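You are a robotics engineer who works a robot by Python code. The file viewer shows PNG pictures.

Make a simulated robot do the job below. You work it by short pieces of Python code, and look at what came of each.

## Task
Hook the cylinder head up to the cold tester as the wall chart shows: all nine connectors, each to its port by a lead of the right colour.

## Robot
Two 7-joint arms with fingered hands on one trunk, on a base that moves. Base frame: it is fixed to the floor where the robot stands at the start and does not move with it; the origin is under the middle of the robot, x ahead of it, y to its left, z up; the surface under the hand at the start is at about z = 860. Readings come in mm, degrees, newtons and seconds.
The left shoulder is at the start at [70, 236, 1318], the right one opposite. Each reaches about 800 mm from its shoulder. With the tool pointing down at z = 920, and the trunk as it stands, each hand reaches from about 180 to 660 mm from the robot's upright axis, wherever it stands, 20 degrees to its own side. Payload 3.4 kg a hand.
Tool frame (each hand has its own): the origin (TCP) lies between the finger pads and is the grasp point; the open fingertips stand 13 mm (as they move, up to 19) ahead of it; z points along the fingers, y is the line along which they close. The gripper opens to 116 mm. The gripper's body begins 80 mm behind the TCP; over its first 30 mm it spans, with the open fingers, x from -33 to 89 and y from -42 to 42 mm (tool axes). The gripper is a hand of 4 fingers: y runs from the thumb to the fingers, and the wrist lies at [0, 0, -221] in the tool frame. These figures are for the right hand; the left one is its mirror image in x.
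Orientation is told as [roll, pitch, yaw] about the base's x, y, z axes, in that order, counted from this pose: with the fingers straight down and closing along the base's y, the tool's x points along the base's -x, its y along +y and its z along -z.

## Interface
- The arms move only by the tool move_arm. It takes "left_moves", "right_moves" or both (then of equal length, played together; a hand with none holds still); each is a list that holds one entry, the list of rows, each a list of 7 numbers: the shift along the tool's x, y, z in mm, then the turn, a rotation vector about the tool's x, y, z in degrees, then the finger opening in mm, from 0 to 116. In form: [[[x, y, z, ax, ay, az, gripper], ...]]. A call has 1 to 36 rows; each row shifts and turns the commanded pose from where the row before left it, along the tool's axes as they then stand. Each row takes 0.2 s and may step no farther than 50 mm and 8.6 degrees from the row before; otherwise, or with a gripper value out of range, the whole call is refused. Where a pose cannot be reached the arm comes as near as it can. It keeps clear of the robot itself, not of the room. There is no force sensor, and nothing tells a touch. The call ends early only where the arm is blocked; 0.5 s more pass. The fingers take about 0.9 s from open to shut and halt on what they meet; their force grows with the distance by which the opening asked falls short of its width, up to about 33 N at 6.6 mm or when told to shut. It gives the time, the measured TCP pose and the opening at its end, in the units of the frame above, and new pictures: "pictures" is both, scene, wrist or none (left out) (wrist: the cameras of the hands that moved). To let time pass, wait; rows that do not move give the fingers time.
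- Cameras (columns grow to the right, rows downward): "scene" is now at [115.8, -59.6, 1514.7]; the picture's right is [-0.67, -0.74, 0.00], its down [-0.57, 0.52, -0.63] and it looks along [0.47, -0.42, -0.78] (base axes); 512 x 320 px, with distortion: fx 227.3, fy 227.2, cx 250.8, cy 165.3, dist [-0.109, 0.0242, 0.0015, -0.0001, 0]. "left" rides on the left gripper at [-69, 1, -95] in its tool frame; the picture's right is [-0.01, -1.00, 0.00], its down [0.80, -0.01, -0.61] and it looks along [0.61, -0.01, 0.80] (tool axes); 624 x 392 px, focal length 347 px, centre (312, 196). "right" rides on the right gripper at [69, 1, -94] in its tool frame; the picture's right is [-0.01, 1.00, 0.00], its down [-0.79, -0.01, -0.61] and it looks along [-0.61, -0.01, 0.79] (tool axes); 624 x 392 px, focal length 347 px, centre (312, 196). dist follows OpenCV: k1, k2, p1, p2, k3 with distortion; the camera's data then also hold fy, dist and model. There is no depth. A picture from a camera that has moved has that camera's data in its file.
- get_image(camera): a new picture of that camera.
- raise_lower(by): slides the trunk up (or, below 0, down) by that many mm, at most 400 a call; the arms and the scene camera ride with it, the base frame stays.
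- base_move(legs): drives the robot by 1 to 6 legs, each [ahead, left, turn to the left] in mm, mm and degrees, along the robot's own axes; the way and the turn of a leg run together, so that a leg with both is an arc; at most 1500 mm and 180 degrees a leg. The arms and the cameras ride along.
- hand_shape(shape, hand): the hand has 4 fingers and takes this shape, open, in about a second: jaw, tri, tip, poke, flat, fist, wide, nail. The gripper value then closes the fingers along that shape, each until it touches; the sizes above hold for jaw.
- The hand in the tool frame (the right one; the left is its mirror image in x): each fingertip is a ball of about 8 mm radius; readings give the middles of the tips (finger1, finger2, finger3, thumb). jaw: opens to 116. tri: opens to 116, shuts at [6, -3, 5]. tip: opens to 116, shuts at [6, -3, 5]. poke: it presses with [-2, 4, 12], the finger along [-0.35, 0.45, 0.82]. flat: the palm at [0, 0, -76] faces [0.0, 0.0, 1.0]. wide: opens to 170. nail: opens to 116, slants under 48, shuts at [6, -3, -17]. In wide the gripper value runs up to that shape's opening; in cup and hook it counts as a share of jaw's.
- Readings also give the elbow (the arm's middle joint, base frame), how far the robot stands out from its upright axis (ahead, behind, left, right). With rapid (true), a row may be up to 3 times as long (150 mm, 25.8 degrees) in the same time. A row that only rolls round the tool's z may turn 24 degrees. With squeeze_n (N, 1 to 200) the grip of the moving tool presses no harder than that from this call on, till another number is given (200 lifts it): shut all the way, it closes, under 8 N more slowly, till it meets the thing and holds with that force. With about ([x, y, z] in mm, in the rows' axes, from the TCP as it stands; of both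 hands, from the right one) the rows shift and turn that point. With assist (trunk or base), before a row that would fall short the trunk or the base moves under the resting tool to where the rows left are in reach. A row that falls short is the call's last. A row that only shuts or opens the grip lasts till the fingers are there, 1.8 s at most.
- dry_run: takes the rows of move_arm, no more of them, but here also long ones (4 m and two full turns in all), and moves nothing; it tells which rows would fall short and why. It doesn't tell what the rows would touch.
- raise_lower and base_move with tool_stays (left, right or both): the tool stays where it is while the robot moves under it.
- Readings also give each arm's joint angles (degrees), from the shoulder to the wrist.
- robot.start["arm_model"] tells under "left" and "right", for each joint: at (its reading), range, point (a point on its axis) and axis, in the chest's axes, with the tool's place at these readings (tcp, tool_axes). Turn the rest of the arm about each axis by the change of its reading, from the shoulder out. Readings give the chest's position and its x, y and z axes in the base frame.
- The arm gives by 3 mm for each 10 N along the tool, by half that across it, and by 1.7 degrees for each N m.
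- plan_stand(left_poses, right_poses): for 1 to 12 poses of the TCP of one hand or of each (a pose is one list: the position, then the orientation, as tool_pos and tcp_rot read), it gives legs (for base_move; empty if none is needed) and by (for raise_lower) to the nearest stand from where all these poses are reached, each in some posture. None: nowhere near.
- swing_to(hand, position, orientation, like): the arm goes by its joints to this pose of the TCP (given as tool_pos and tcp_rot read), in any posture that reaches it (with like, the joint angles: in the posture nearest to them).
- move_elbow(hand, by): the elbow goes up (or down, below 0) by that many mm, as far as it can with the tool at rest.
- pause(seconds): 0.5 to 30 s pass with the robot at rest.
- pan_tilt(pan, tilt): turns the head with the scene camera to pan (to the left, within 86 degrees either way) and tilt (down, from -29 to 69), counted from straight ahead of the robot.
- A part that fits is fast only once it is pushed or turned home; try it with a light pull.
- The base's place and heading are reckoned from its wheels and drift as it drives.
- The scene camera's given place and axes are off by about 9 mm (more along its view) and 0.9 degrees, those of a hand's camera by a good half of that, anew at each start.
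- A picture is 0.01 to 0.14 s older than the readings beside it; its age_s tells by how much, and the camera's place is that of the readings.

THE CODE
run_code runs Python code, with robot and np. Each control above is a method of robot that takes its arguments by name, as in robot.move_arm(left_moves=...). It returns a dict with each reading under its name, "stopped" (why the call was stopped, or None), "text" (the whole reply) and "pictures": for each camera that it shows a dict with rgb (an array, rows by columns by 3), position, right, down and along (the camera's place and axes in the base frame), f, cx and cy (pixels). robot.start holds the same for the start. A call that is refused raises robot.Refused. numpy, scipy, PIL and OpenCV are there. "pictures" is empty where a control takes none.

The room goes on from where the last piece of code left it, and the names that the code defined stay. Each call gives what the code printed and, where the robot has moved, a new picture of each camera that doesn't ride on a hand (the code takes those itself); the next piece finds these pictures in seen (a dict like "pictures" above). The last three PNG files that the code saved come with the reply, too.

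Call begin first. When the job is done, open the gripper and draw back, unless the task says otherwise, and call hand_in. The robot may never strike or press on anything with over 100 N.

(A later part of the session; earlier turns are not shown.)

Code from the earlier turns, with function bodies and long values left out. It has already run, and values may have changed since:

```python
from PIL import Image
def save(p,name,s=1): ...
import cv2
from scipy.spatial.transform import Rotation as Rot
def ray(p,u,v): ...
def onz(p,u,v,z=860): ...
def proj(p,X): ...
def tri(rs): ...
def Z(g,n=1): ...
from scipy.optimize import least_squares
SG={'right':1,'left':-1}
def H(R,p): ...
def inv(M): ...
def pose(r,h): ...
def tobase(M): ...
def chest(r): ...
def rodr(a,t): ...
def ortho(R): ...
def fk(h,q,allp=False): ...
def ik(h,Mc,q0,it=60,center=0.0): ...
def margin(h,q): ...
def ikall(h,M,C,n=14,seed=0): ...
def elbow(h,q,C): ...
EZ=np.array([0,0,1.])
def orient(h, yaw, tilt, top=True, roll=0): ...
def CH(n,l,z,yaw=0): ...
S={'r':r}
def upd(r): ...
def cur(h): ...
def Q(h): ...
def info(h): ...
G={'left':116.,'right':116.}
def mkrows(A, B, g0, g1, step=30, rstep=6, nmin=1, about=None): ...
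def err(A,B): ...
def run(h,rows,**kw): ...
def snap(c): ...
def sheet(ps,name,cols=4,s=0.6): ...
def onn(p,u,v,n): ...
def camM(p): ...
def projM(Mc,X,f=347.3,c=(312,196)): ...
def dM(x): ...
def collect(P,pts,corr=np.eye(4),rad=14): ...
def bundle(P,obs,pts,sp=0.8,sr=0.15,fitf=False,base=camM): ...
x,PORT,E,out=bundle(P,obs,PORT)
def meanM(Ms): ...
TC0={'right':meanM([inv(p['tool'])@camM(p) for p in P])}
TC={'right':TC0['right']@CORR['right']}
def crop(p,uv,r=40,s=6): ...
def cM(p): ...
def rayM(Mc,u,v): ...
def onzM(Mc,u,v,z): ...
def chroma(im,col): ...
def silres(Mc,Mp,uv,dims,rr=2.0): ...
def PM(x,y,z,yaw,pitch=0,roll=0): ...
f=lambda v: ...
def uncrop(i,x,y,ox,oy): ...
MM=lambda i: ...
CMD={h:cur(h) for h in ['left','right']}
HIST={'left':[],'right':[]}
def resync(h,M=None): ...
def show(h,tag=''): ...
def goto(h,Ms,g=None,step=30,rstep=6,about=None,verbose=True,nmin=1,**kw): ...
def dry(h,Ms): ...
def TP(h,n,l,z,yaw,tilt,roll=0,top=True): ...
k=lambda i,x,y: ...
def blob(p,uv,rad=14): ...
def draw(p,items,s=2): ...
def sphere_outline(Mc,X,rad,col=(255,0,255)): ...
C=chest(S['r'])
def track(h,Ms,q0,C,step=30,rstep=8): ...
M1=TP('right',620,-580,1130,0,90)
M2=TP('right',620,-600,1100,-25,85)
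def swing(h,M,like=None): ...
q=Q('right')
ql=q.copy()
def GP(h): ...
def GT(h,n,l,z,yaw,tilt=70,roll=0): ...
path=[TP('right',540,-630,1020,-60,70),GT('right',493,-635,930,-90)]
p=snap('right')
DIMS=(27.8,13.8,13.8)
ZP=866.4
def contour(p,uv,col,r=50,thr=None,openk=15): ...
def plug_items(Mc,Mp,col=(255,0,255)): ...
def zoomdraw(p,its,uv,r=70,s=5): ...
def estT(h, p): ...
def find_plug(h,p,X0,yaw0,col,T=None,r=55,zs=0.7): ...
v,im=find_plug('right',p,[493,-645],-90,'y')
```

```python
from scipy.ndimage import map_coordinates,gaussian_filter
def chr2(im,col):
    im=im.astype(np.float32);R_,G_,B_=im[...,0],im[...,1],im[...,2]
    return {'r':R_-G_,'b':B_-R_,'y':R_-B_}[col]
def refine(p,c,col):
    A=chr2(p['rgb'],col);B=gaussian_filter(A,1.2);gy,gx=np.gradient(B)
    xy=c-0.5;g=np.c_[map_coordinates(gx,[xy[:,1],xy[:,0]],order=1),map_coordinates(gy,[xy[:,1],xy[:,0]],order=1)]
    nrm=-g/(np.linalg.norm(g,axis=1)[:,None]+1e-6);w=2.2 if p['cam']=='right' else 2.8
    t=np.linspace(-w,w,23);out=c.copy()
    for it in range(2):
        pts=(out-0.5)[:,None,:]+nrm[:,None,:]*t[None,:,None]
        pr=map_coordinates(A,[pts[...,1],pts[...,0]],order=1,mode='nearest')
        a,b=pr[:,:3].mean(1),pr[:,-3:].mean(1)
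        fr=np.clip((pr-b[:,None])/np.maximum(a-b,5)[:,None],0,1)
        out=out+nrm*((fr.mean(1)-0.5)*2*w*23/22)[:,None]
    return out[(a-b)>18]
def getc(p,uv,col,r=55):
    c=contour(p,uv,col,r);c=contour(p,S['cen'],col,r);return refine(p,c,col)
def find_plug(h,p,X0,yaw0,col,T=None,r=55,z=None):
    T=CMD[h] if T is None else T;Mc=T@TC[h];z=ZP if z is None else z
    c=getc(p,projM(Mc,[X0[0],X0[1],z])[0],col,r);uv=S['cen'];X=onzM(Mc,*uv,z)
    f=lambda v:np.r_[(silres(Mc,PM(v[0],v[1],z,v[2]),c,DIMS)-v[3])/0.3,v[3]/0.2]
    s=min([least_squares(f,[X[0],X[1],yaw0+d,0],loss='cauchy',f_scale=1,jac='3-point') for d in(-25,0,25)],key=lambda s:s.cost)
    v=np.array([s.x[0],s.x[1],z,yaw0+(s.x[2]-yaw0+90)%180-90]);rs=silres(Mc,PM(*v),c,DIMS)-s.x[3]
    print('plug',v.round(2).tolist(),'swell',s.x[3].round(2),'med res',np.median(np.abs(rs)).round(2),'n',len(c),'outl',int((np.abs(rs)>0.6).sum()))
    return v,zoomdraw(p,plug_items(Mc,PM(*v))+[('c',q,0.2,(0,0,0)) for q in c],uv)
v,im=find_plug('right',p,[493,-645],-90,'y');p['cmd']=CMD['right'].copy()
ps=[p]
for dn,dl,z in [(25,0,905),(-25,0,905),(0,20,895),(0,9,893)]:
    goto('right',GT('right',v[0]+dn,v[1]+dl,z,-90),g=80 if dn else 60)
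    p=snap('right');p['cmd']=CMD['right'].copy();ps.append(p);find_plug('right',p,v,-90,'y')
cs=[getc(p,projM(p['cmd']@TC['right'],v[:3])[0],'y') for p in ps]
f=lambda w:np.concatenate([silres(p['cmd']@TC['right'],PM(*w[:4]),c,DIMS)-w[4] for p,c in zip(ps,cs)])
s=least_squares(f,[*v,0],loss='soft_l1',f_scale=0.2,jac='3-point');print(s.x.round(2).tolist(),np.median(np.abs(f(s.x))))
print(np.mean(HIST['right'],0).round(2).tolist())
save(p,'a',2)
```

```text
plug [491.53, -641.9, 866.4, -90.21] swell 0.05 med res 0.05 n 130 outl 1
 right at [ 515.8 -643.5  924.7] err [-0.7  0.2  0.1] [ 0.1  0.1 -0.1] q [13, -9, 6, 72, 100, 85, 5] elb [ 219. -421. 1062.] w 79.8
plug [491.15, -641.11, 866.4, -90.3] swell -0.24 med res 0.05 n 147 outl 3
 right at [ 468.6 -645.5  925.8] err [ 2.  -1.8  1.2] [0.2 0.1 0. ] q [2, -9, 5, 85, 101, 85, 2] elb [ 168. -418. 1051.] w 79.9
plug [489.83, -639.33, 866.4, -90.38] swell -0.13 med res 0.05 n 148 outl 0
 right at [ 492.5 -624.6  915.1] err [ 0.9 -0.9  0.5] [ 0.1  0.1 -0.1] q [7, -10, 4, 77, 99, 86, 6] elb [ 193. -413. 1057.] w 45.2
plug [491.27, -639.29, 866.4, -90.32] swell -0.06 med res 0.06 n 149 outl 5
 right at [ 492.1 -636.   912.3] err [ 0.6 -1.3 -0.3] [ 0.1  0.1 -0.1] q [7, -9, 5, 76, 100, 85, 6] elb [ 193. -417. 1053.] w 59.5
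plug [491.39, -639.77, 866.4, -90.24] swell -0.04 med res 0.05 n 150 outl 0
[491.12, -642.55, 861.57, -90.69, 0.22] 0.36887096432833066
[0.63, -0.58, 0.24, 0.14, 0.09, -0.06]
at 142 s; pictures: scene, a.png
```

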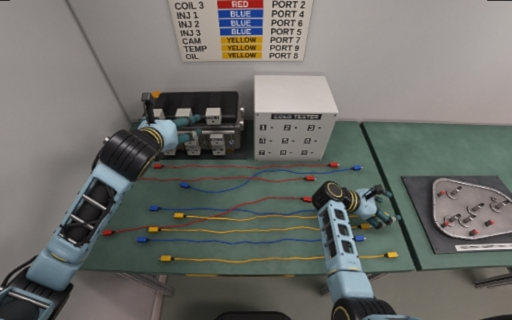

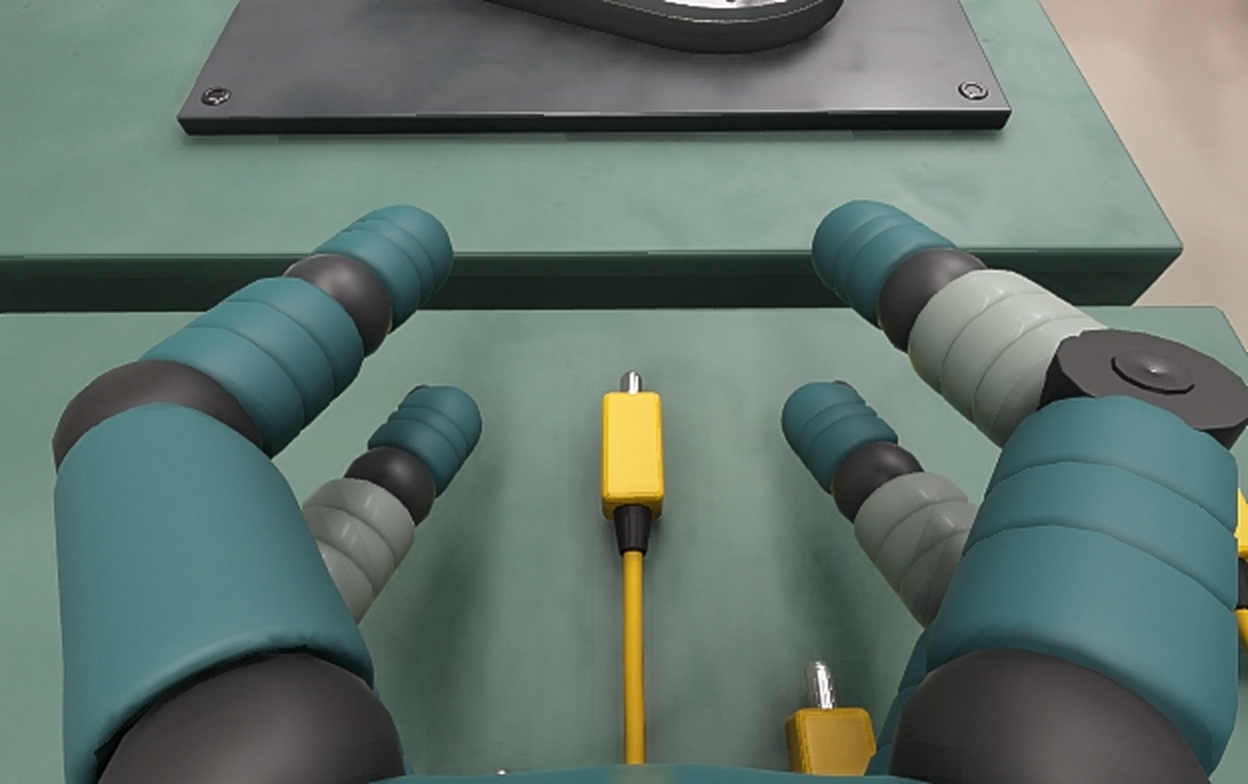

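```python
srcs=dict(cmd=lambda p:p['cmd'],tool=lambda p:p['tool'],cam=lambda p:camM(p)@inv(TC0['right']),est=lambda p:estT('right',p))
for nm,fn in srcs.items():
    f=lambda w:np.concatenate([silres(fn(p)@TC['right'],PM(*w[:4]),c,DIMS)-w[4] for p,c in zip(ps,cs)])
    s=least_squares(f,[*v,0],loss='soft_l1',f_scale=0.2,jac='3-point');print(nm,s.x.round(2).tolist(),np.median(np.abs(f(s.x))))
    for p in ps: find_plug('right',p,v,-90,'y',T=fn(p))
for p in ps: print(err(p['cmd'],p['tool']),err(p['cmd'],srcs['cam'](p)),p['age_s'])
for i in range(3):
    upd(robot.pause(seconds=0.5));p=snap('right');print(err(CMD['right'],p['tool']),err(CMD['right'],srcs['cam'](p)));find_plug('right',p,v,-90,'y')
```

```text
cmd [491.12, -642.55, 861.57, -90.69, 0.22] 0.36887096432833066
plug [491.53, -641.9, 866.4, -90.21] swell 0.05 med res 0.05 n 130 outl 1
plug [491.15, -641.11, 866.4, -90.3] swell -0.24 med res 0.05 n 147 outl 3
plug [489.83, -639.33, 866.4, -90.38] swell -0.13 med res 0.05 n 148 outl 0
plug [491.27, -639.29, 866.4, -90.32] swell -0.06 med res 0.06 n 149 outl 5
plug [491.39, -639.77, 866.4, -90.24] swell -0.04 med res 0.05 n 150 outl 0
tool [491.7, -639.02, 869.85, -91.08, -0.23] 0.3120263164057574
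plug [491.71, -640.39, 866.4, -90.28] swell 0.03 med res 0.05 n 130 outl 1
plug [490.29, -640.9, 866.4, -90.35] swell -0.24 med res 0.05 n 147 outl 3
plug [491.92, -641.47, 866.4, -90.41] swell -0.06 med res 0.06 n 148 outl 0
plug [492.12, -640.45, 866.4, -90.41] swell -0.03 med res 0.06 n 149 outl 5
plug [491.94, -640.84, 866.4, -90.32] swell -0.06 med res 0.05 n 150 outl 0
cam [491.54, -638.15, 871.53, -90.49, -0.31] 0.13326829839178733
plug [491.57, -640.33, 866.4, -90.19] swell 0.04 med res 0.05 n 130 outl 1
plug [490.38, -640.78, 866.4, -90.34] swell -0.26 med res 0.05 n 147 outl 3
plug [492.23, -641.26, 866.4, -90.33] swell -0.06 med res 0.06 n 148 outl 0
plug [491.46, -640.48, 866.4, -90.41] swell -0.0 med res 0.05 n 149 outl 5
plug [491.68, -640.8, 866.4, -90.26] swell -0.02 med res 0.05 n 150 outl 0
est [491.63, -638.56, 870.73, -90.78, -0.27] 0.21146150497467453
plug [491.64, -640.36, 866.4, -90.23] swell 0.03 med res 0.05 n 130 outl 1
plug [490.34, -640.84, 866.4, -90.35] swell -0.25 med res 0.05 n 147 outl 3
plug [492.08, -641.37, 866.4, -90.37] swell -0.06 med res 0.06 n 148 outl 0
plug [491.79, -640.46, 866.4, -90.41] swell -0.02 med res 0.06 n 149 outl 5
plug [491.81, -640.82, 866.4, -90.29] swell -0.04 med res 0.05 n 150 outl 0
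(array([ 0.3,  1. , -0.5]), array([ 0.2,  0.1, -0.1])) (array([ 0.2,  1.3, -0.2]), array([0.1, 0.1, 0. ])) 0.102
(array([-0.7,  0.2,  0.1]), array([ 0.1,  0.1, -0.1])) (array([-0.6,  0.3, -0.2]), array([-0. ,  0.1, -0. ])) 0.085
(array([ 2. , -1.8,  1.2]), array([0.2, 0.1, 0. ])) (array([ 2.4, -1.6,  1.1]), array([0.1, 0.1, 0.1])) 0.1
(array([ 0.9, -0.9,  0.5]), array([ 0.1,  0.1, -0.1])) (array([ 0.4, -0.6,  1.1]), array([ 0. ,  0.2, -0.1])) 0.102
(array([ 0.6, -1.3, -0.3]), array([ 0.1,  0.1, -0.1])) (array([ 0.4, -0.9,  0.4]), array([ 0.1,  0.1, -0. ])) 0.101
(array([ 0.6, -1. , -0.7]), array([ 0.1,  0.1, -0.1])) (array([ 0.3, -0.6,  0.1]), array([0.1, 0.1, 0. ]))
plug [491.51, -639.9, 866.4, -90.37] swell -0.02 med res 0.04 n 151 outl 0
(array([ 0.6, -0.9, -0.7]), array([ 0.1,  0.1, -0.1])) (array([ 0.4, -0.4,  0.1]), array([0.1, 0.1, 0. ]))
plug [491.49, -639.98, 866.4, -90.38] swell -0.03 med res 0.04 n 150 outl 0
(array([ 0.6, -0.9, -0.6]), array([ 0.1,  0.1, -0.1])) (array([ 0.4, -0.4,  0.1]), array([0.1, 0.1, 0. ]))
plug [491.49, -639.98, 866.4, -90.37] swell -0.03 med res 0.04 n 150 outl 0
at 143 s; pictures: scene
```

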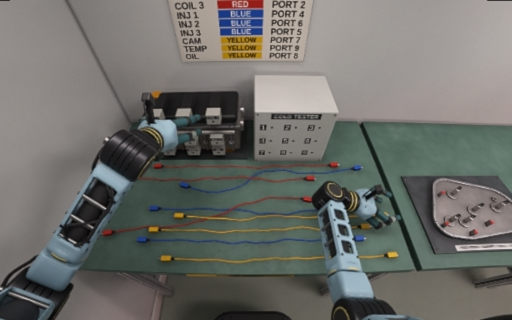

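```python
def tru(p): return camM(p)@inv(TC0[p['cam']])
ps2=[p]
for roll in (32,-32):
    R=orient('right',-90,70,True,roll);a=np.array([0,-1.,0])
    off=rodr(a,np.radians(roll))@np.array([0,0,45.])
    M=H(R,np.array([v[0],v[1]+10,ZP])+off-R@GP('right'))
    goto('right',M,g=40);upd(robot.pause(seconds=0.5))
    p=snap('right');ps2.append(p)
goto('right',GT('right',491.6,-631.7,893,-90),g=40);upd(robot.pause(seconds=0.5));ps2.append(snap('right'))
cs2=[getc(p,projM(cM(p),v[:3])[0],'y') for p in ps2]
f=lambda w:np.concatenate([silres(cM(p),PM(*w[:4]),c,DIMS)-w[4] for p,c in zip(ps2,cs2)])
s=least_squares(f,[*v,0],loss='soft_l1',f_scale=0.2,jac='3-point');print(s.x.round(2).tolist(),np.median(np.abs(f(s.x))))
sheet([zoomdraw(p,plug_items(cM(p),PM(*s.x[:4])),projM(cM(p),v[:3])[0]) for p in ps2],'a',2,1)
```

```text
right at [ 458.6 -633.9  920.9] err [ 1.3 -0.2 -0.3] [0.1 0.2 0.1] q [-9, -8, 1, 93, 98, 76, 36] elb [ 117. -421. 1047.] w 39.5
 right at [ 527.1 -634.3  921.8] err [ 1.3 -0.6  0.6] [ 0.2  0.3 -0.1] q [27, -8, 8, 50, 98, 95, -17] elb [ 277. -429. 1090.] w 39.6
 right at [ 491.5 -634.9  911. ] err [-0.1 -1.4 -1.6] [0.2 0.2 0. ] q [7, -10, 5, 76, 100, 85, 6] elb [ 191. -419. 1055.] w 39.6
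[492.23, -639.41, 868.87, -89.95, -0.17] 0.287397298956597
at 151 s; pictures: scene, a.png
```

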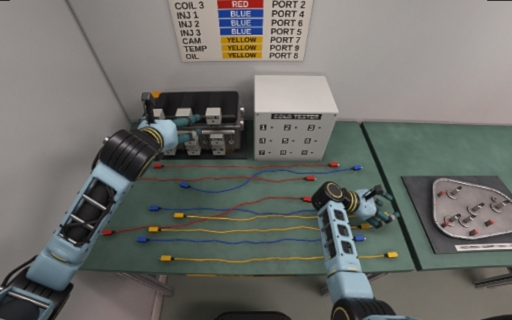

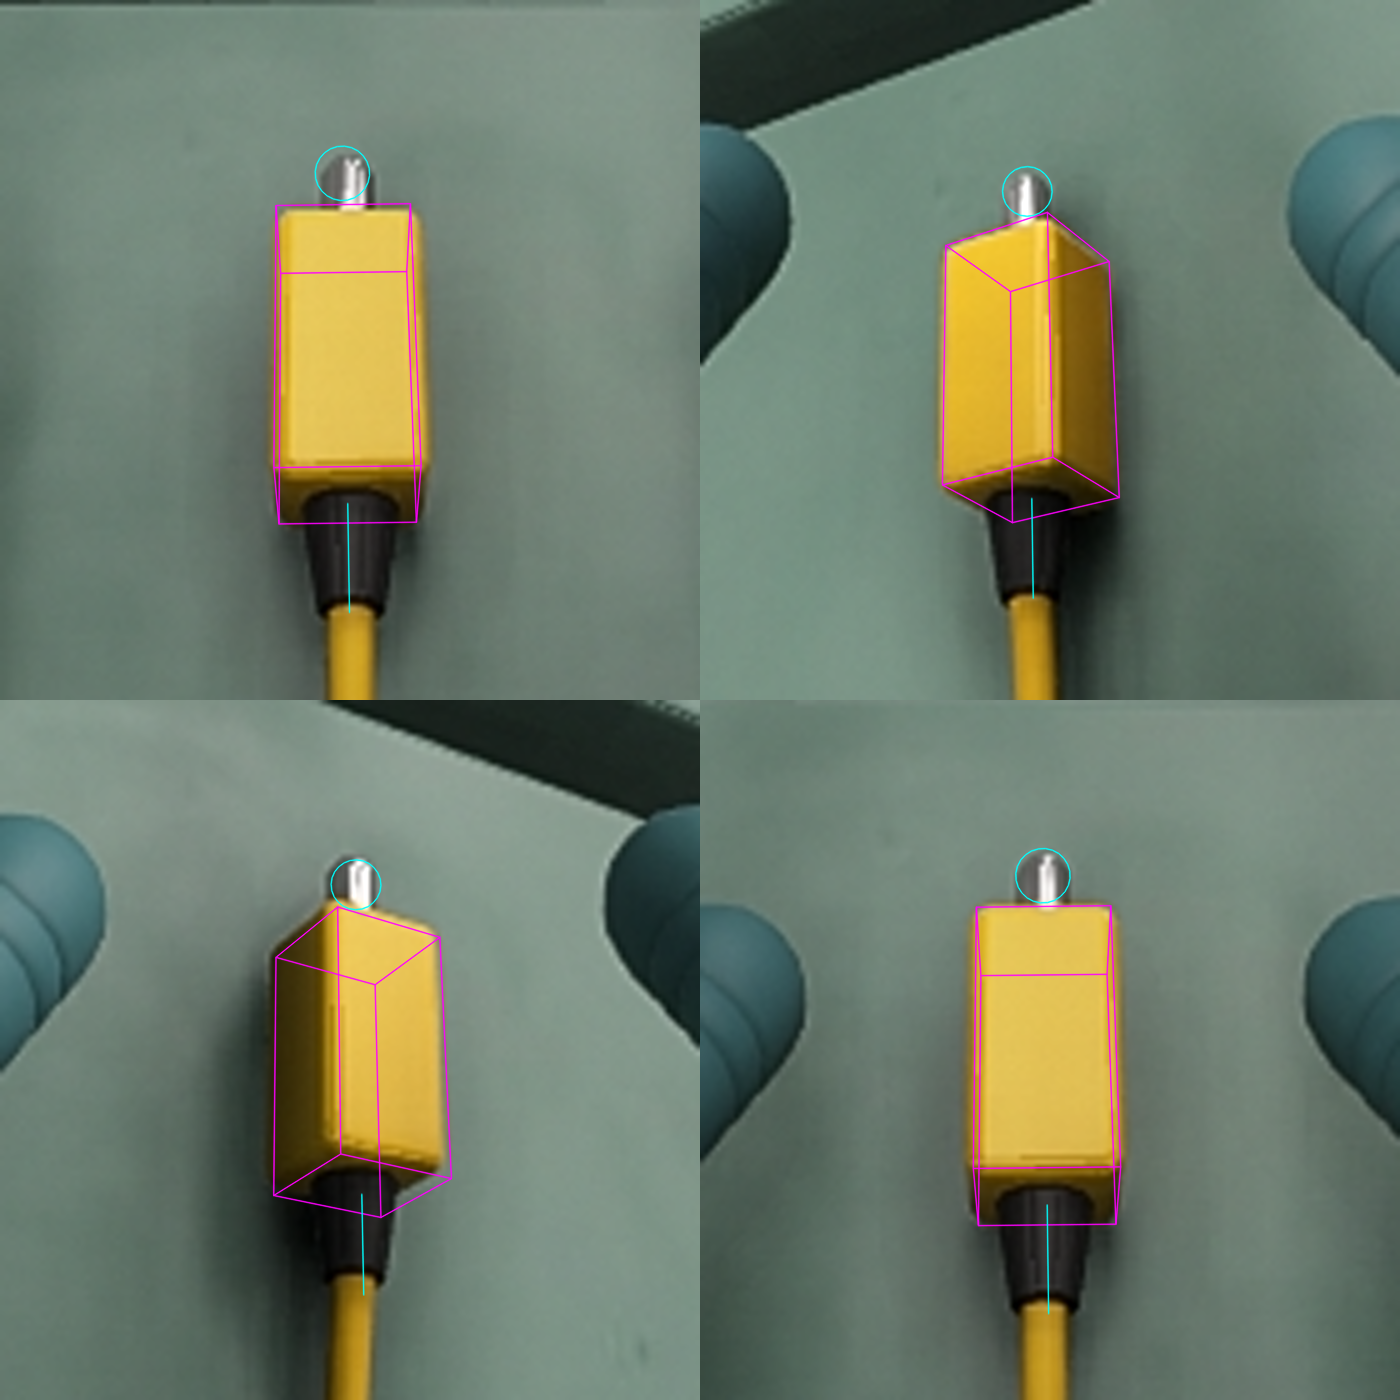

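```python
ZP=868.0
def settle(h,t=0.5):
    upd(robot.pause(seconds=t));p=snap(h);p['cmd']=CMD[h].copy()
    A,B=p['tool'],tru(p);p['T']=meanM([A,B,B]);return p
def toward(h,Tnow,Twant,gain=1.0,rot=True,**kw):
    # shift the command by the difference between wanted and true pose, about the grip point
    dR=Rot.from_matrix(Twant[:3,:3]@Tnow[:3,:3].T).as_rotvec()*(gain if rot else 0)
    g=GP(h);pn=Tnow[:3,:3]@g+Tnow[:3,3];pw=Twant[:3,:3]@g+Twant[:3,3]
    R=Rot.from_rotvec(dR).as_matrix()@CMD[h][:3,:3];pc=CMD[h][:3,:3]@g+CMD[h][:3,3]+(pw-pn)*gain
    return goto(h,H(R,pc-R@g),about=g,**kw)
def graspT(h,v,dz=2.5,dx=-8.4,tilt=70):
    a=np.array([np.cos(np.radians(v[3])),np.sin(np.radians(v[3])),0]);c=v[:3]+a*dx+EZ*dz
    return GT(h,*c,v[3],tilt)
def gp(h,T): return T[:3,:3]@GP(h)+T[:3,3]
p=settle('right');v,im=find_plug('right',p,v,-90,'y',T=p['T'])
toward('right',p['T'],graspT('right',v,dz=9),g=28,step=10)
p=settle('right');v,im=find_plug('right',p,v,-90,'y',T=p['T']);print(gp('right',p['T']))
toward('right',p['T'],graspT('right',v),step=4)
p=settle('right');v,im=find_plug('right',p,v,-90,'y',T=p['T']);print(gp('right',p['T']),gp('right',graspT('right',v)),S['r']['right_fingertips'])
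save(p,'a',2)
```

```text
plug [492.1, -640.04, 868.0, -90.4] swell -0.1 med res 0.06 n 149 outl 0
 right at [ 491.9 -632.6  896.9] err [-0.3 -0.3 -0.5] [ 0.2  0.2 -0. ] q [8, -9, 5, 72, 99, 85, 9] elb [ 199. -420. 1058.] w 27.6
plug [492.05, -640.3, 868.0, -90.45] swell -0.05 med res 0.05 n 163 outl 0
[ 492.6 -631.4  878. ]
 right at [ 492.5 -632.9  889.9] err [ 0.8 -0.1  0.1] [ 0.1  0.2 -0.1] q [10, -9, 6, 69, 99, 85, 11] elb [ 203. -421. 1055.] w 27.9
plug [492.6, -639.57, 868.0, -90.43] swell -0.12 med res 0.06 n 168 outl 0
[ 493.1 -630.9  869.8] [ 492.7 -631.2  870.5] [[19.1, 21.9, 5.6], [-18.8, 23.0, 3.4], [-19.6, -22.6, 4.9], [19.5, -21.4, 4.7]]
at 155 s; pictures: scene, a.png
```

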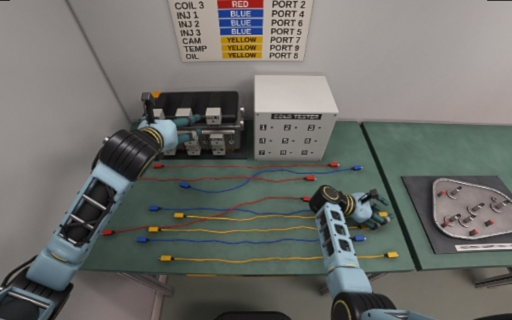

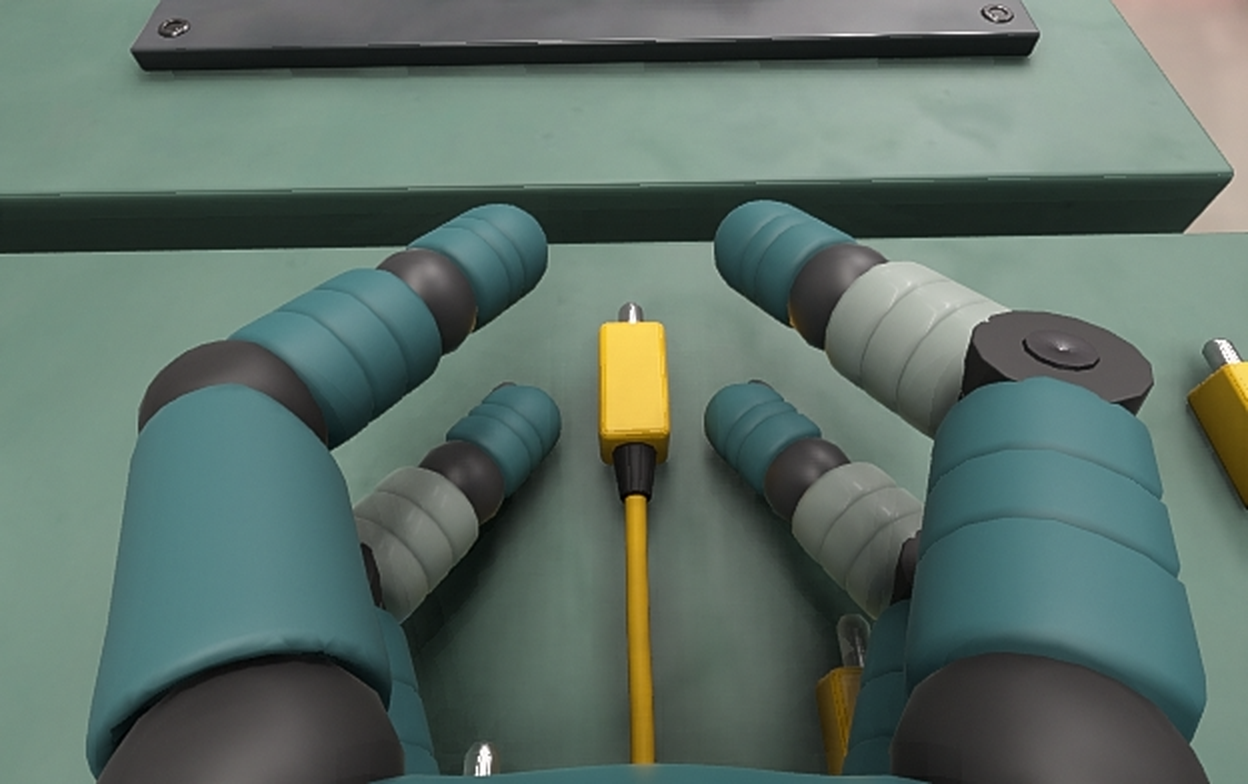

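```python
def grip(h,g,n=2,**kw):
    G[h]=float(g);r=upd(robot.move_arm(**{h+'_moves':[[[0,0,0,0,0,0,float(g)]]*n]},**kw))
    print('grip',g,r[h+'_gripper_width'],r[h+'_fingertips']);return r
grip('right',18);p1=snap('right')
grip('right',8);p2=settle('right')
goto('right',H(np.eye(3),[0,0,15])@CMD['right'],step=5);p3=settle('right')
print(S['r']['right_fingertips'])
sheet([crop(q,(316,190),(80,110),3) for q in (p1,p2,p3)],'a',3,1)
```

```text
grip 18 18.5 [[18.0, 14.1, 3.7], [-19.2, 15.8, 4.3], [-19.2, -15.2, 5.3], [18.9, -15.9, 4.1]]
grip 8 12.1 [[18.4, 2.9, 0.5], [-19.2, 11.5, 2.3], [-18.8, -12.4, 3.8], [19.6, -7.5, 1.3]]
 right at [ 490.9 -632.4  904. ] err [-0.8  0.4 -0.8] [ 0.2  0.2 -0.2] q [8, -10, 6, 74, 99, 85, 8] elb [ 195. -417. 1058.] w 12.2
[[18.4, 2.9, 0.5], [-19.2, 11.5, 2.3], [-18.8, -12.4, 3.8], [19.6, -7.5, 1.3]]
at 159 s; pictures: scene, a.png
```

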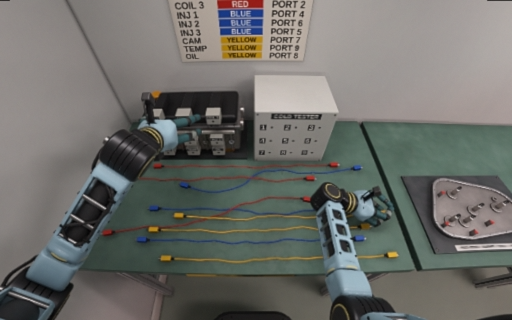

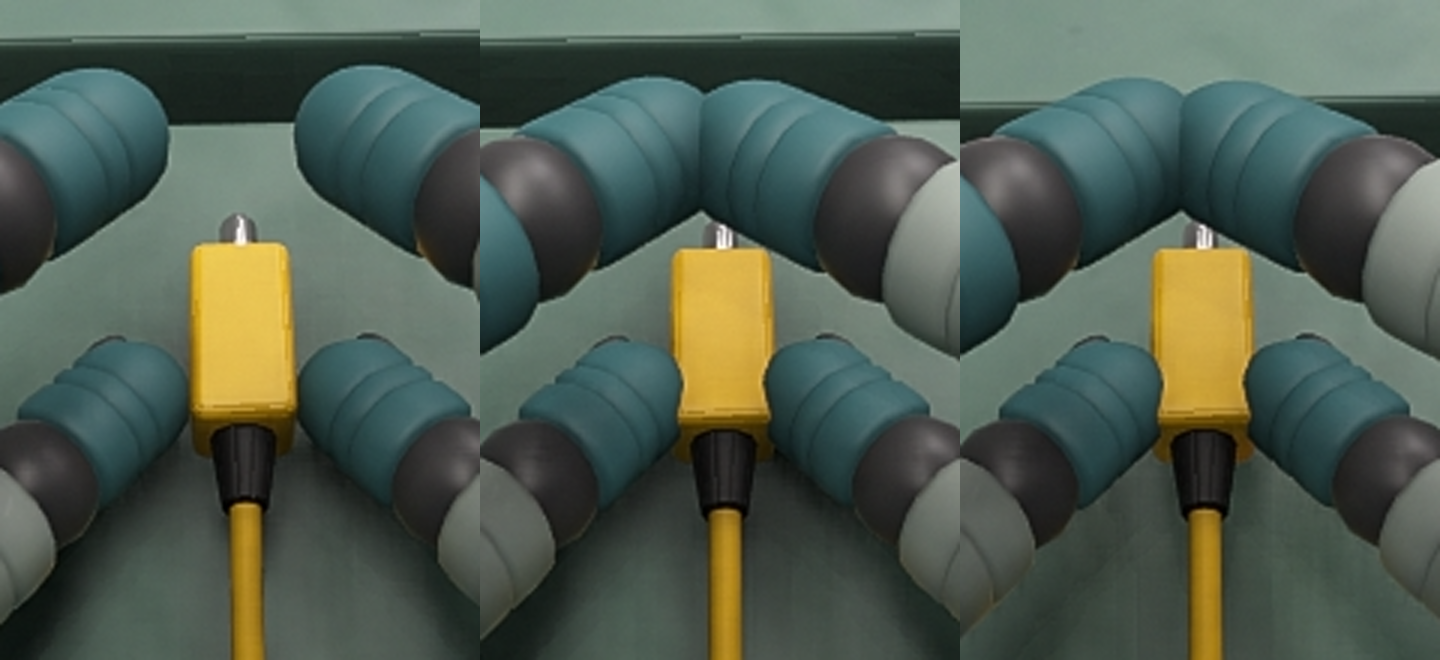

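```python
path=[GT('right',495,-620,950,-88),GT('right',560,-480,960,-45),GT('right',620,-290,935,-0.5),GT('right',635,-287,914,-0.5)]
print(dry('right',path))
goto('right',path,step=22,rstep=5)
p=settle('right');save(p,'a',2)
```

```text
every row is in reach
 right at [ 636.6 -288.1  933.3] err [-0.2 -1.1 -0.3] [-0.2  0.1 -0.2] q [3, -1, -31, 85, 124, 36, -27] elb [ 169. -443. 1048.] w 12.1
at 165 s; pictures: scene, a.png
```

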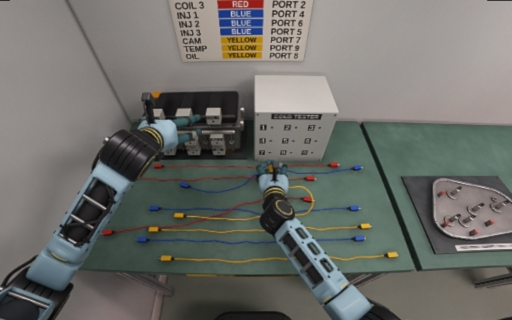

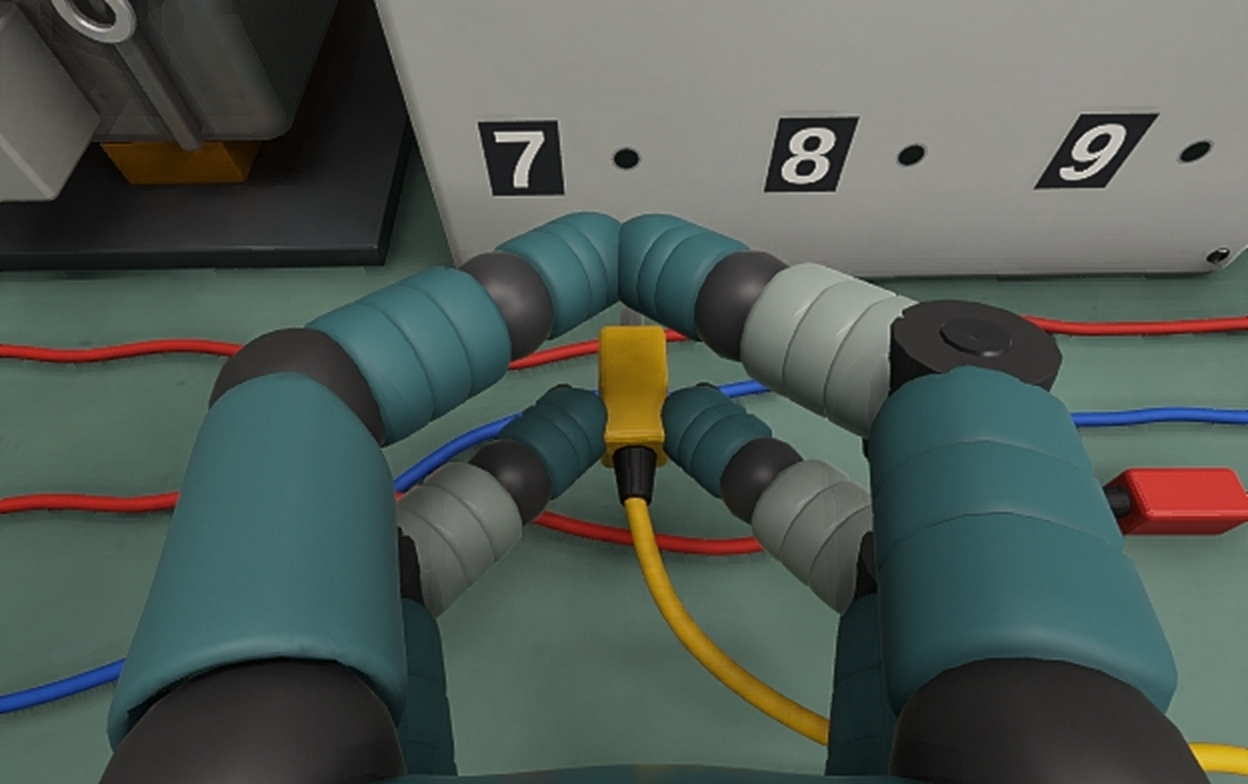

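```python
p2['T']=p2['T'];vg,_=find_plug('right',p2,v,-90,'y',T=p2['T'])
IH0=inv(p2['T'])@PM(*vg);print(IH0.round(3).tolist())
def fit_inhand(h,p,IH,col,sd=(1.5,1.0,0.7,3,3,3),extra=None,verbose=True):
    Mc=TC[h];uv=projM(Mc,IH[:3,3])[0];c=getc(p,uv,col,45)
    # leave out outline points near the pinching tips
    A=np.array([0,0,0.]);keep=np.ones(len(c),bool)
    for sy in(-1,1): keep&=np.linalg.norm(c-projM(Mc,GP(h)+[0,sy*13,0])[0],axis=1)>25
    c=c[keep];piv=inv(IH)@np.r_[GP(h),1]
    mk=lambda w:IH@H(np.eye(3),piv[:3])@dM(w[:6])@H(np.eye(3),-piv[:3])
    def f(w):
        o=[(silres(Mc,mk(w),c,DIMS)-w[6])/0.25,w[:6]/np.array(sd),[w[6]/0.08]]
        if extra is not None: o.append(extra(mk(w)))
        return np.concatenate(o)
    s=least_squares(f,np.zeros(7),loss='cauchy',f_scale=1.5,jac='3-point');M=mk(s.x)
    rs=silres(Mc,M,c,DIMS)-s.x[6]
    if verbose: print('inhand d',s.x.round(2).tolist(),'med',np.median(np.abs(rs)).round(2),'n',len(c),'outl',int((np.abs(rs)>.6).sum()),'tip',(M@[24,0,0,1])[:3])
    return M,zoomdraw(p,plug_items(Mc,M)+[('c',q,0.2,(0,0,0)) for q in c],uv,60,5)
IH2,im2=fit_inhand('right',p2,IH0,'y');IH3,im3=fit_inhand('right',p3,IH0,'y');IH,im=fit_inhand('right',p,IH0,'y')
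def locate(p,pts,rad=9,T=None):
    # camera pose from the holes in view, with the reading as prior
    Mc=(p['T'] if T is None else T)@TC[p['cam']];ob=[]
    for kk,X in pts.items():
        if (X-Mc[:3,3])@Mc[:3,2]<30: continue
        b=blob(p,projM(Mc,X)[0],rad)
        if b is not None: ob.append((kk,X,b[0]+.5))
    if not ob: return Mc@inv(TC[p['cam']]),[]
    X=np.array([o[1] for o in ob]);UV=np.array([o[2] for o in ob]);T0=Mc@inv(TC[p['cam']])
    f=lambda w:np.r_[((projM(T0@dM(w)@TC[p['cam']],X)-UV)/0.2).ravel(),w[:3]/1.5,w[3:]/0.2]
    s=least_squares(f,np.zeros(6),loss='soft_l1',f_scale=2);T=T0@dM(s.x)
    print('locate',[o[0] for o in ob],'shift',T[:3,3]-T0[:3,3],s.x[3:].round(2).tolist(),'res',np.abs(projM(T@TC[p['cam']],X)-UV).max().round(2))
    return T,ob
T,ob=locate(p,PORT);W=T@IH;print('tip',(W@[24,0,0,1])[:3],'axis',W[:3,0].round(3).tolist(),PORT[7])
sheet([im2,im3,im],'a',3,1)
path=[TP('left',600,-100,1060,-30,75),TP('left',605,-160,970,-55,92)]
print(dry('left',path))
```

```text
plug [492.53, -638.6, 868.0, -90.85] swell -0.07 med res 0.02 n 94 outl 0
[[0.341, -0.0, 0.94, -17.993], [0.001, -1.0, -0.001, 0.503], [0.94, 0.001, -0.341, 12.752], [0.0, 0.0, 0.0, 1.0]]
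inhand d [0.23, -0.01, -0.17, 0.41, 0.63, 0.12, -0.04] med 0.02 n 83 outl 0 tip [-10.2   0.5  35.7]
inhand d [0.2, 0.01, -0.2, 0.11, 0.29, -0.11, -0.06] med 0.02 n 91 outl 0 tip [-10.1   0.6  35.6]
inhand d [0.45, -0.04, 0.12, 0.41, 3.2, 0.96, -0.0] med 0.13 n 143 outl 62 tip [-11.3   0.   36.2]
locate [7, 8, 9] shift [0.1 1.8 0. ] [-0.01, 0.0, -0.07] res 0.07
tip [ 666.5 -286.6  910.7] axis [0.998, 0.004, -0.059] [ 716.9 -287.   911.2]
every row is in reach
at 165 s; pictures: scene, a.png
```

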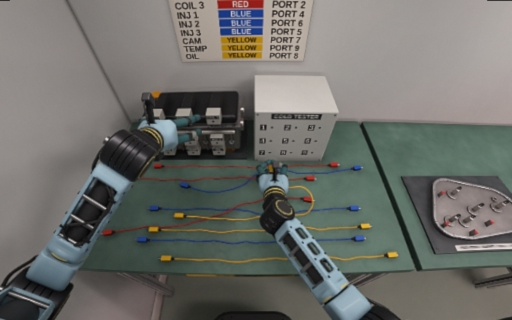

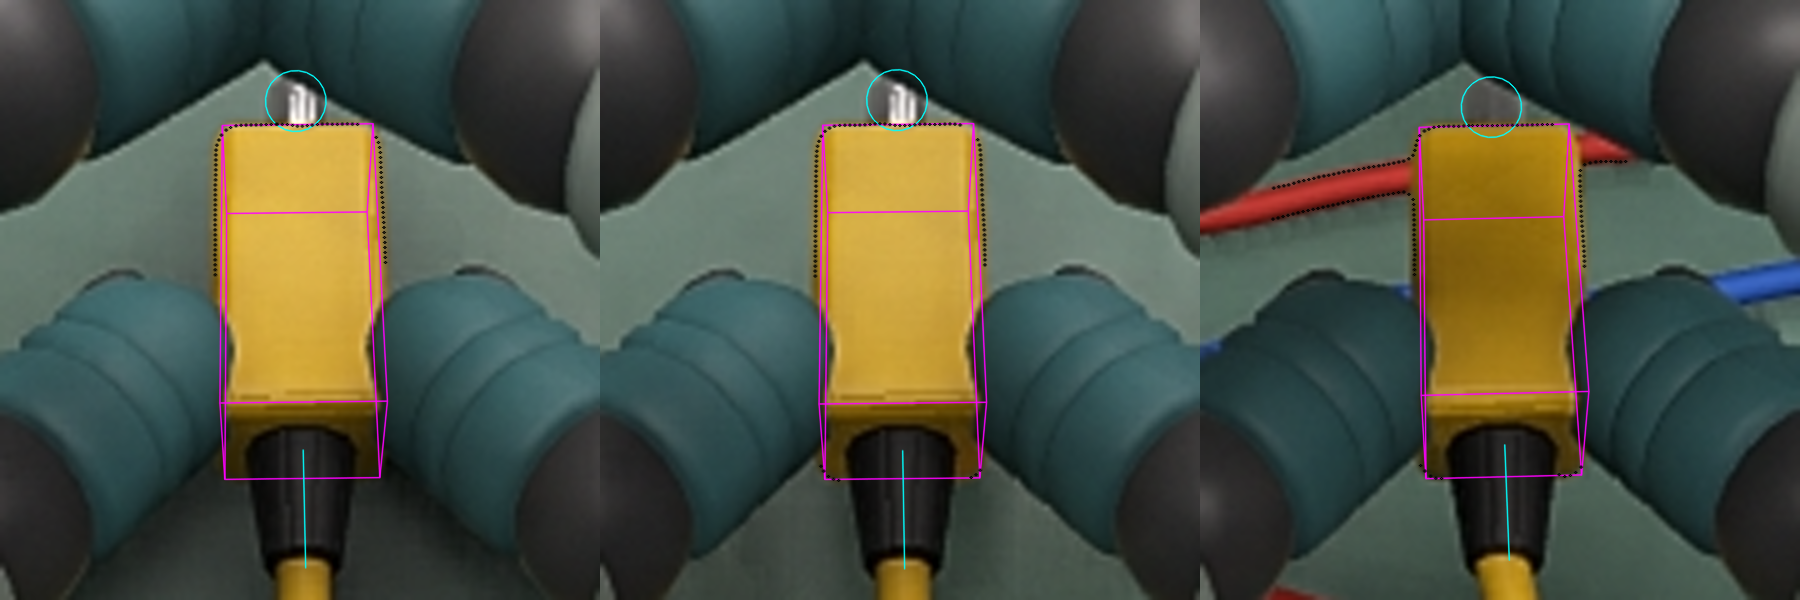

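```python
def chroma(im,col):
    im=im.astype(np.float32);R_,G_,B_=im[...,0],im[...,1],im[...,2];s=im.sum(-1)+30
    if col=='r': return (R_-G_)/s
    if col=='b': return (B_-(R_+G_)/2)/s
    if col=='y': return (np.minimum(R_,G_)-B_)/s*1.25
def chr2(im,col):
    im=im.astype(np.float32);R_,G_,B_=im[...,0],im[...,1],im[...,2]
    return {'r':R_-G_,'b':B_-G_,'y':G_-B_}[col]
goto('left',path)
def plugT(X,back,yaw=-0.5,pitch=0): 
    M=PM(0,0,0,yaw,pitch);M[:3,3]=X-M[:3,0]*(24+back);return M
Twant=H(T[:3,:3],T[:3,3]+(PORT[7]-[14,0,0]-(T@IH@[24,0,0,1])[:3]))
toward('right',T,Twant,step=10)
p=settle('right');T,ob=locate(p,PORT);IH,im=fit_inhand('right',p,IH0,'y')
pl=snap('left');pl['T']=meanM([pl['tool'],tru(pl),tru(pl)]);TL,obl=locate(pl,PORT)
W=T@IH;print('tip',(W@[24,0,0,1])[:3],'axis',W[:3,0].round(3).tolist(),PORT[7])
Ml=TL@TC['left'];save(pl,'a',2);save(p,'b',2)
sheet([im,zoomdraw(pl,plug_items(Ml,W),projM(Ml,W[:3,3])[0],30,10)],'c',2,1)
```

```text
left at [ 604.5 -162.7  970. ] err [-0.5 -2.7  0. ] [-0.4 -0.1 -0. ] q [27, 37, -63, 74, 11, 34, 122] elb [ 253.  154. 1119.] w 116.2
 right at [ 674.3 -286.7  934.4] err [1.  0.7 0.3] [-0.2  0.1 -0.2] q [10, -3, -30, 77, 125, 34, -26] elb [ 197. -430. 1057.] w 12.1
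locate [8] shift [ 0.3  0.8 -0.2] [0.02, -0.0, 0.0] res 0.01
inhand d [0.57, -0.06, -0.28, 0.94, 2.45, 0.81, -0.11] med 0.02 n 95 outl 0 tip [-11.2   0.1  36.3]
locate [4, 5, 6, 7] shift [-0.6  0.8  1.7] [0.15, -0.09, 0.13] res 0.12
tip [ 704.1 -286.7  910.2] axis [0.999, 0.002, -0.047] [ 716.9 -287.   911.2]
at 170 s; pictures: scene, a.png, b.png, c.png
```

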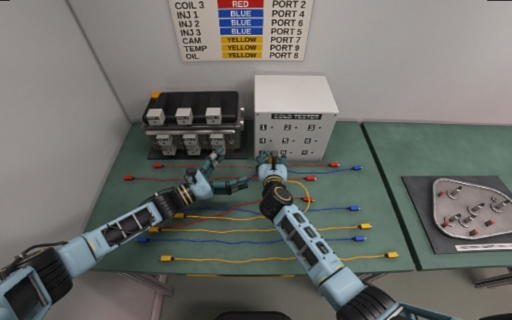

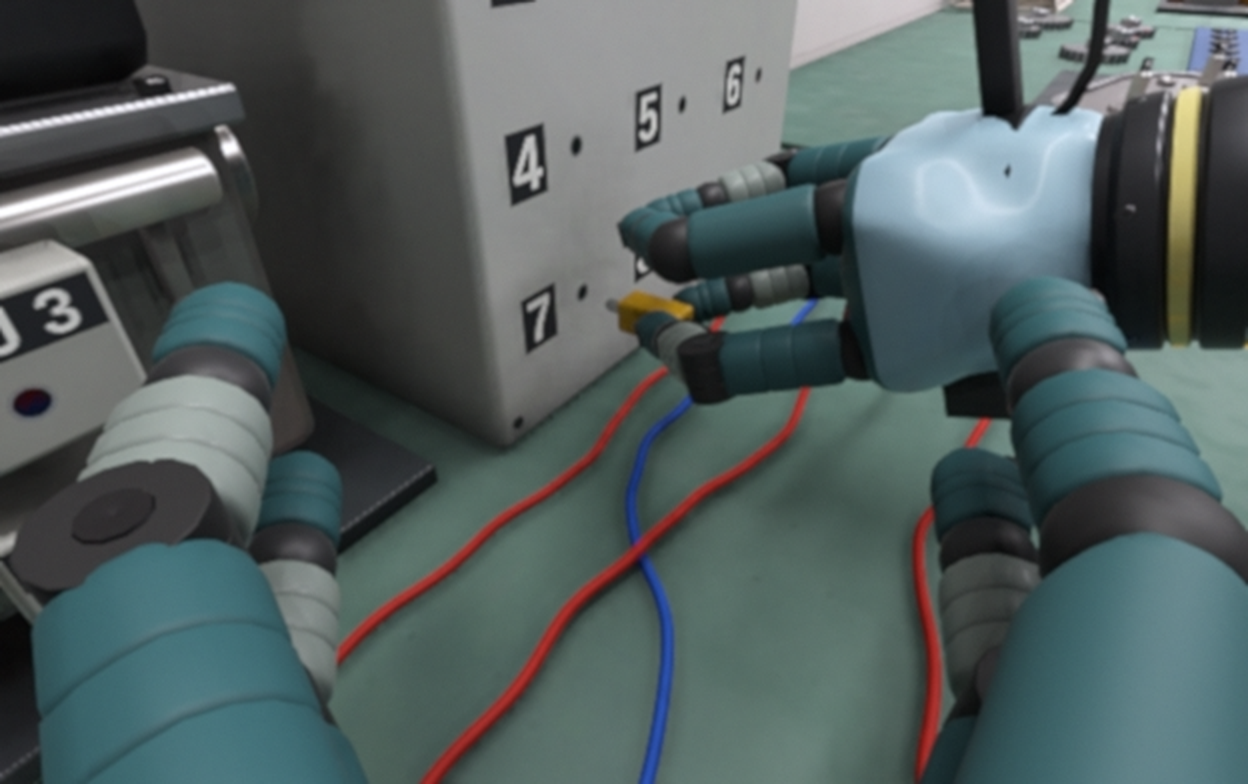

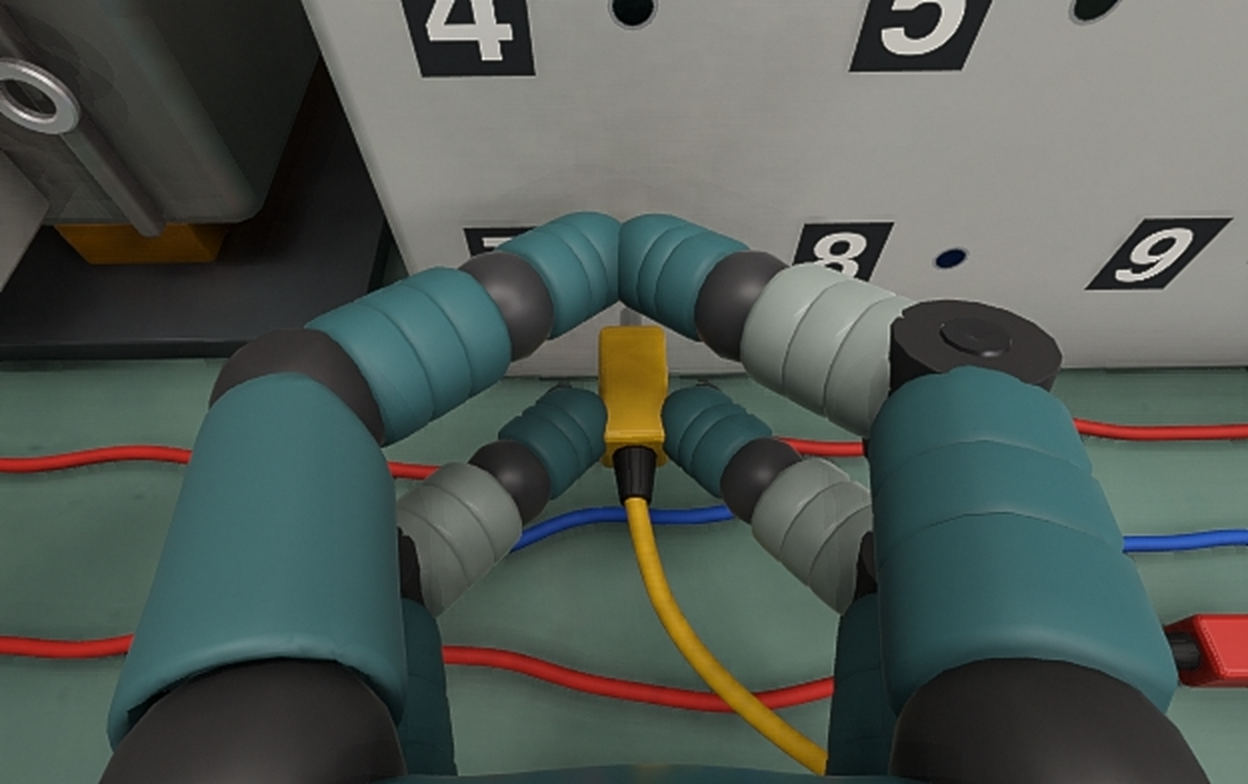

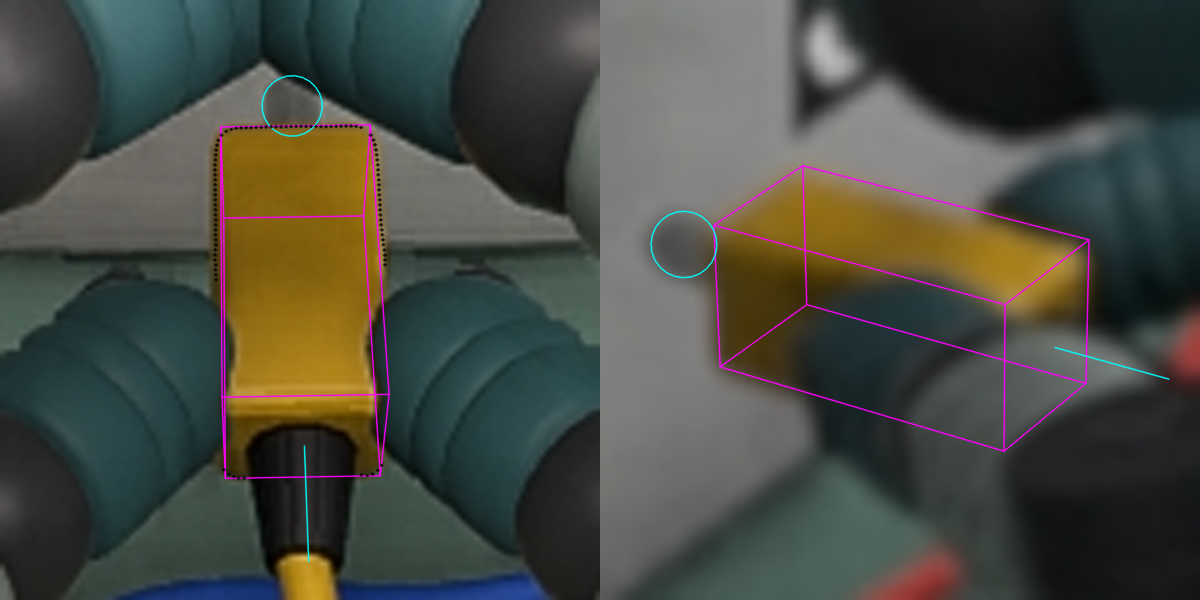

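```python
OTH={'left':'right','right':'left'}
ST={}
def side_snap(o):
    pl=snap(o);pl['T']=meanM([pl['tool'],tru(pl),tru(pl)]);return pl
def measure(h,key,pts,col,side=True,name='a',verbose=False):
    p=settle(h);T,ob=locate(p,pts);IH=ST['IH'];ims=[]
    extra=None
    if side:
        pl=side_snap(OTH[h]);TL,obl=locate(pl,pts,rad=7);Ml=TL@TC[OTH[h]];uv=projM(Ml,(T@IH)[:3,3])[0]
        try:
            cl=refine(pl,contour(pl,uv,col,26,openk=9),col)
            r0=silres(Ml,T@IH,cl,DIMS);cl=cl[np.abs(r0)<3.0]
            # not beside the near finger
            near=min([(T@np.r_[GP(h)+[0,sy*13,0],1])[:3] for sy in(-1,1)],key=lambda q:np.linalg.norm(q-Ml[:3,3]))
            d=np.linalg.norm(near-Ml[:3,3]);cl=cl[np.linalg.norm(cl-projM(Ml,near)[0],axis=1)>12*347.3/d]
            xs=(inv(T@IH)@np.c_[[Ml[:3,3]+rayM(Ml,*q)[1]*np.linalg.norm((T@IH)[:3,3]-Ml[:3,3]) for q in cl],np.ones(len(cl))].T).T
            cl=cl[(xs[:,0]>0)|(xs[:,2]>5)]
            extra=lambda M:silres(Ml,T@M,cl,DIMS)/0.35
        except Exception as e: print('side fail',e);cl=[]
    IH,im=fit_inhand(h,p,ST['IH0'],col,extra=extra);ST['IH']=IH
    W=T@IH;tip=(W@[24,0,0,1])[:3];d=tip-pts[key]
    yaw=np.degrees(np.arctan2(W[1,0],W[0,0]));pit=np.degrees(np.arcsin(W[2,0]))
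    print('>> tip-hole',d.round(2).tolist(),'yaw',round(yaw,1),'pitch up',round(pit,1),'cmd err',err(CMD[h],T)[0])
    ims=[im]
    if side:
        hole=[('l',a,b,(255,255,0)) for a,b in zip(*(lambda u:(u[:-1],u[1:]))(projM(Ml,pts[key]+3.3*np.c_[np.zeros(17),np.cos(np.linspace(0,2*np.pi,17)),np.sin(np.linspace(0,2*np.pi,17))])))]
        ims.append(zoomdraw(pl,plug_items(Ml,W)+[('c',q,0.15,(0,0,0)) for q in cl]+hole,projM(Ml,(W@[10,0,0,1])[:3])[0],30,10))
        ims.append(crop(pl,projM(Ml,(W@[10,0,0,1])[:3])[0],30,10))
    sheet(ims,name,len(ims),1)
    ST.update(T=T,W=W,d=d,yaw=yaw,pit=pit,p=p);return d
def align(h,depth,yaw=-0.5,pitch=0,rot=True,gain=1.0,step=4,**kw):
    T,W,d=ST['T'],ST['W'],ST['d'];tip=(W@[24,0,0,1])[:3]
    R=np.eye(3)
    if rot: R=Rot.from_euler('z',yaw-ST['yaw'],degrees=True).as_matrix()@Rot.from_euler('y',ST['pit']-pitch,degrees=True).as_matrix()
    sh=np.array([depth-d[0],-d[1]*gain,-d[2]*gain])
    Tw=H(R,tip+sh-R@tip)@T
    return toward(h,T,Tw,step=step,**kw)
ST.update(IH0=IH0,IH=IH)
measure('right',7,PORT,'y',name='a')
align('right',-3,yaw=-0.5)
measure('right',7,PORT,'y',name='b')
```

```text
locate [8] shift [ 0.3  0.7 -0.2] [0.02, -0.0, 0.0] res 0.01
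locate [4, 5, 6, 7] shift [-0.6  0.8  1.8] [0.15, -0.07, 0.13] res 0.11
inhand d [1.35, -0.14, -1.62, 0.75, 2.25, 0.88, -0.02] med 0.05 n 97 outl 0 tip [-12.1   0.2  37.5]
>> tip-hole [-12.01, 0.12, -2.23] yaw 0.2 pitch up -2.5 cmd err [ 0.7  1.1 -0.8]
 right at [ 681.9 -286.   933.8] err [ 0.7  1.1 -1.1] [-0.   0.1  0.1] q [11, -4, -29, 74, 117, 32, -19] elb [ 211. -427. 1057.] w 12.1
locate [4, 5] shift [-0.   1.2  0.5] [-0.0, 0.01, -0.0] res 0.01
locate [4, 5, 6] shift [-0.3  0.4  1.8] [0.17, -0.08, 0.01] res 0.06
inhand d [1.25, -0.02, -1.57, 0.94, 1.75, 0.7, -0.02] med 0.05 n 95 outl 0 tip [-11.8   0.1  37.3]
>> tip-hole [-3.05, 1.09, 0.54] yaw -0.6 pitch up 0.5 cmd err [ 0.7  2.1 -0.6]
at 172 s; pictures: scene, a.png, b.png
```

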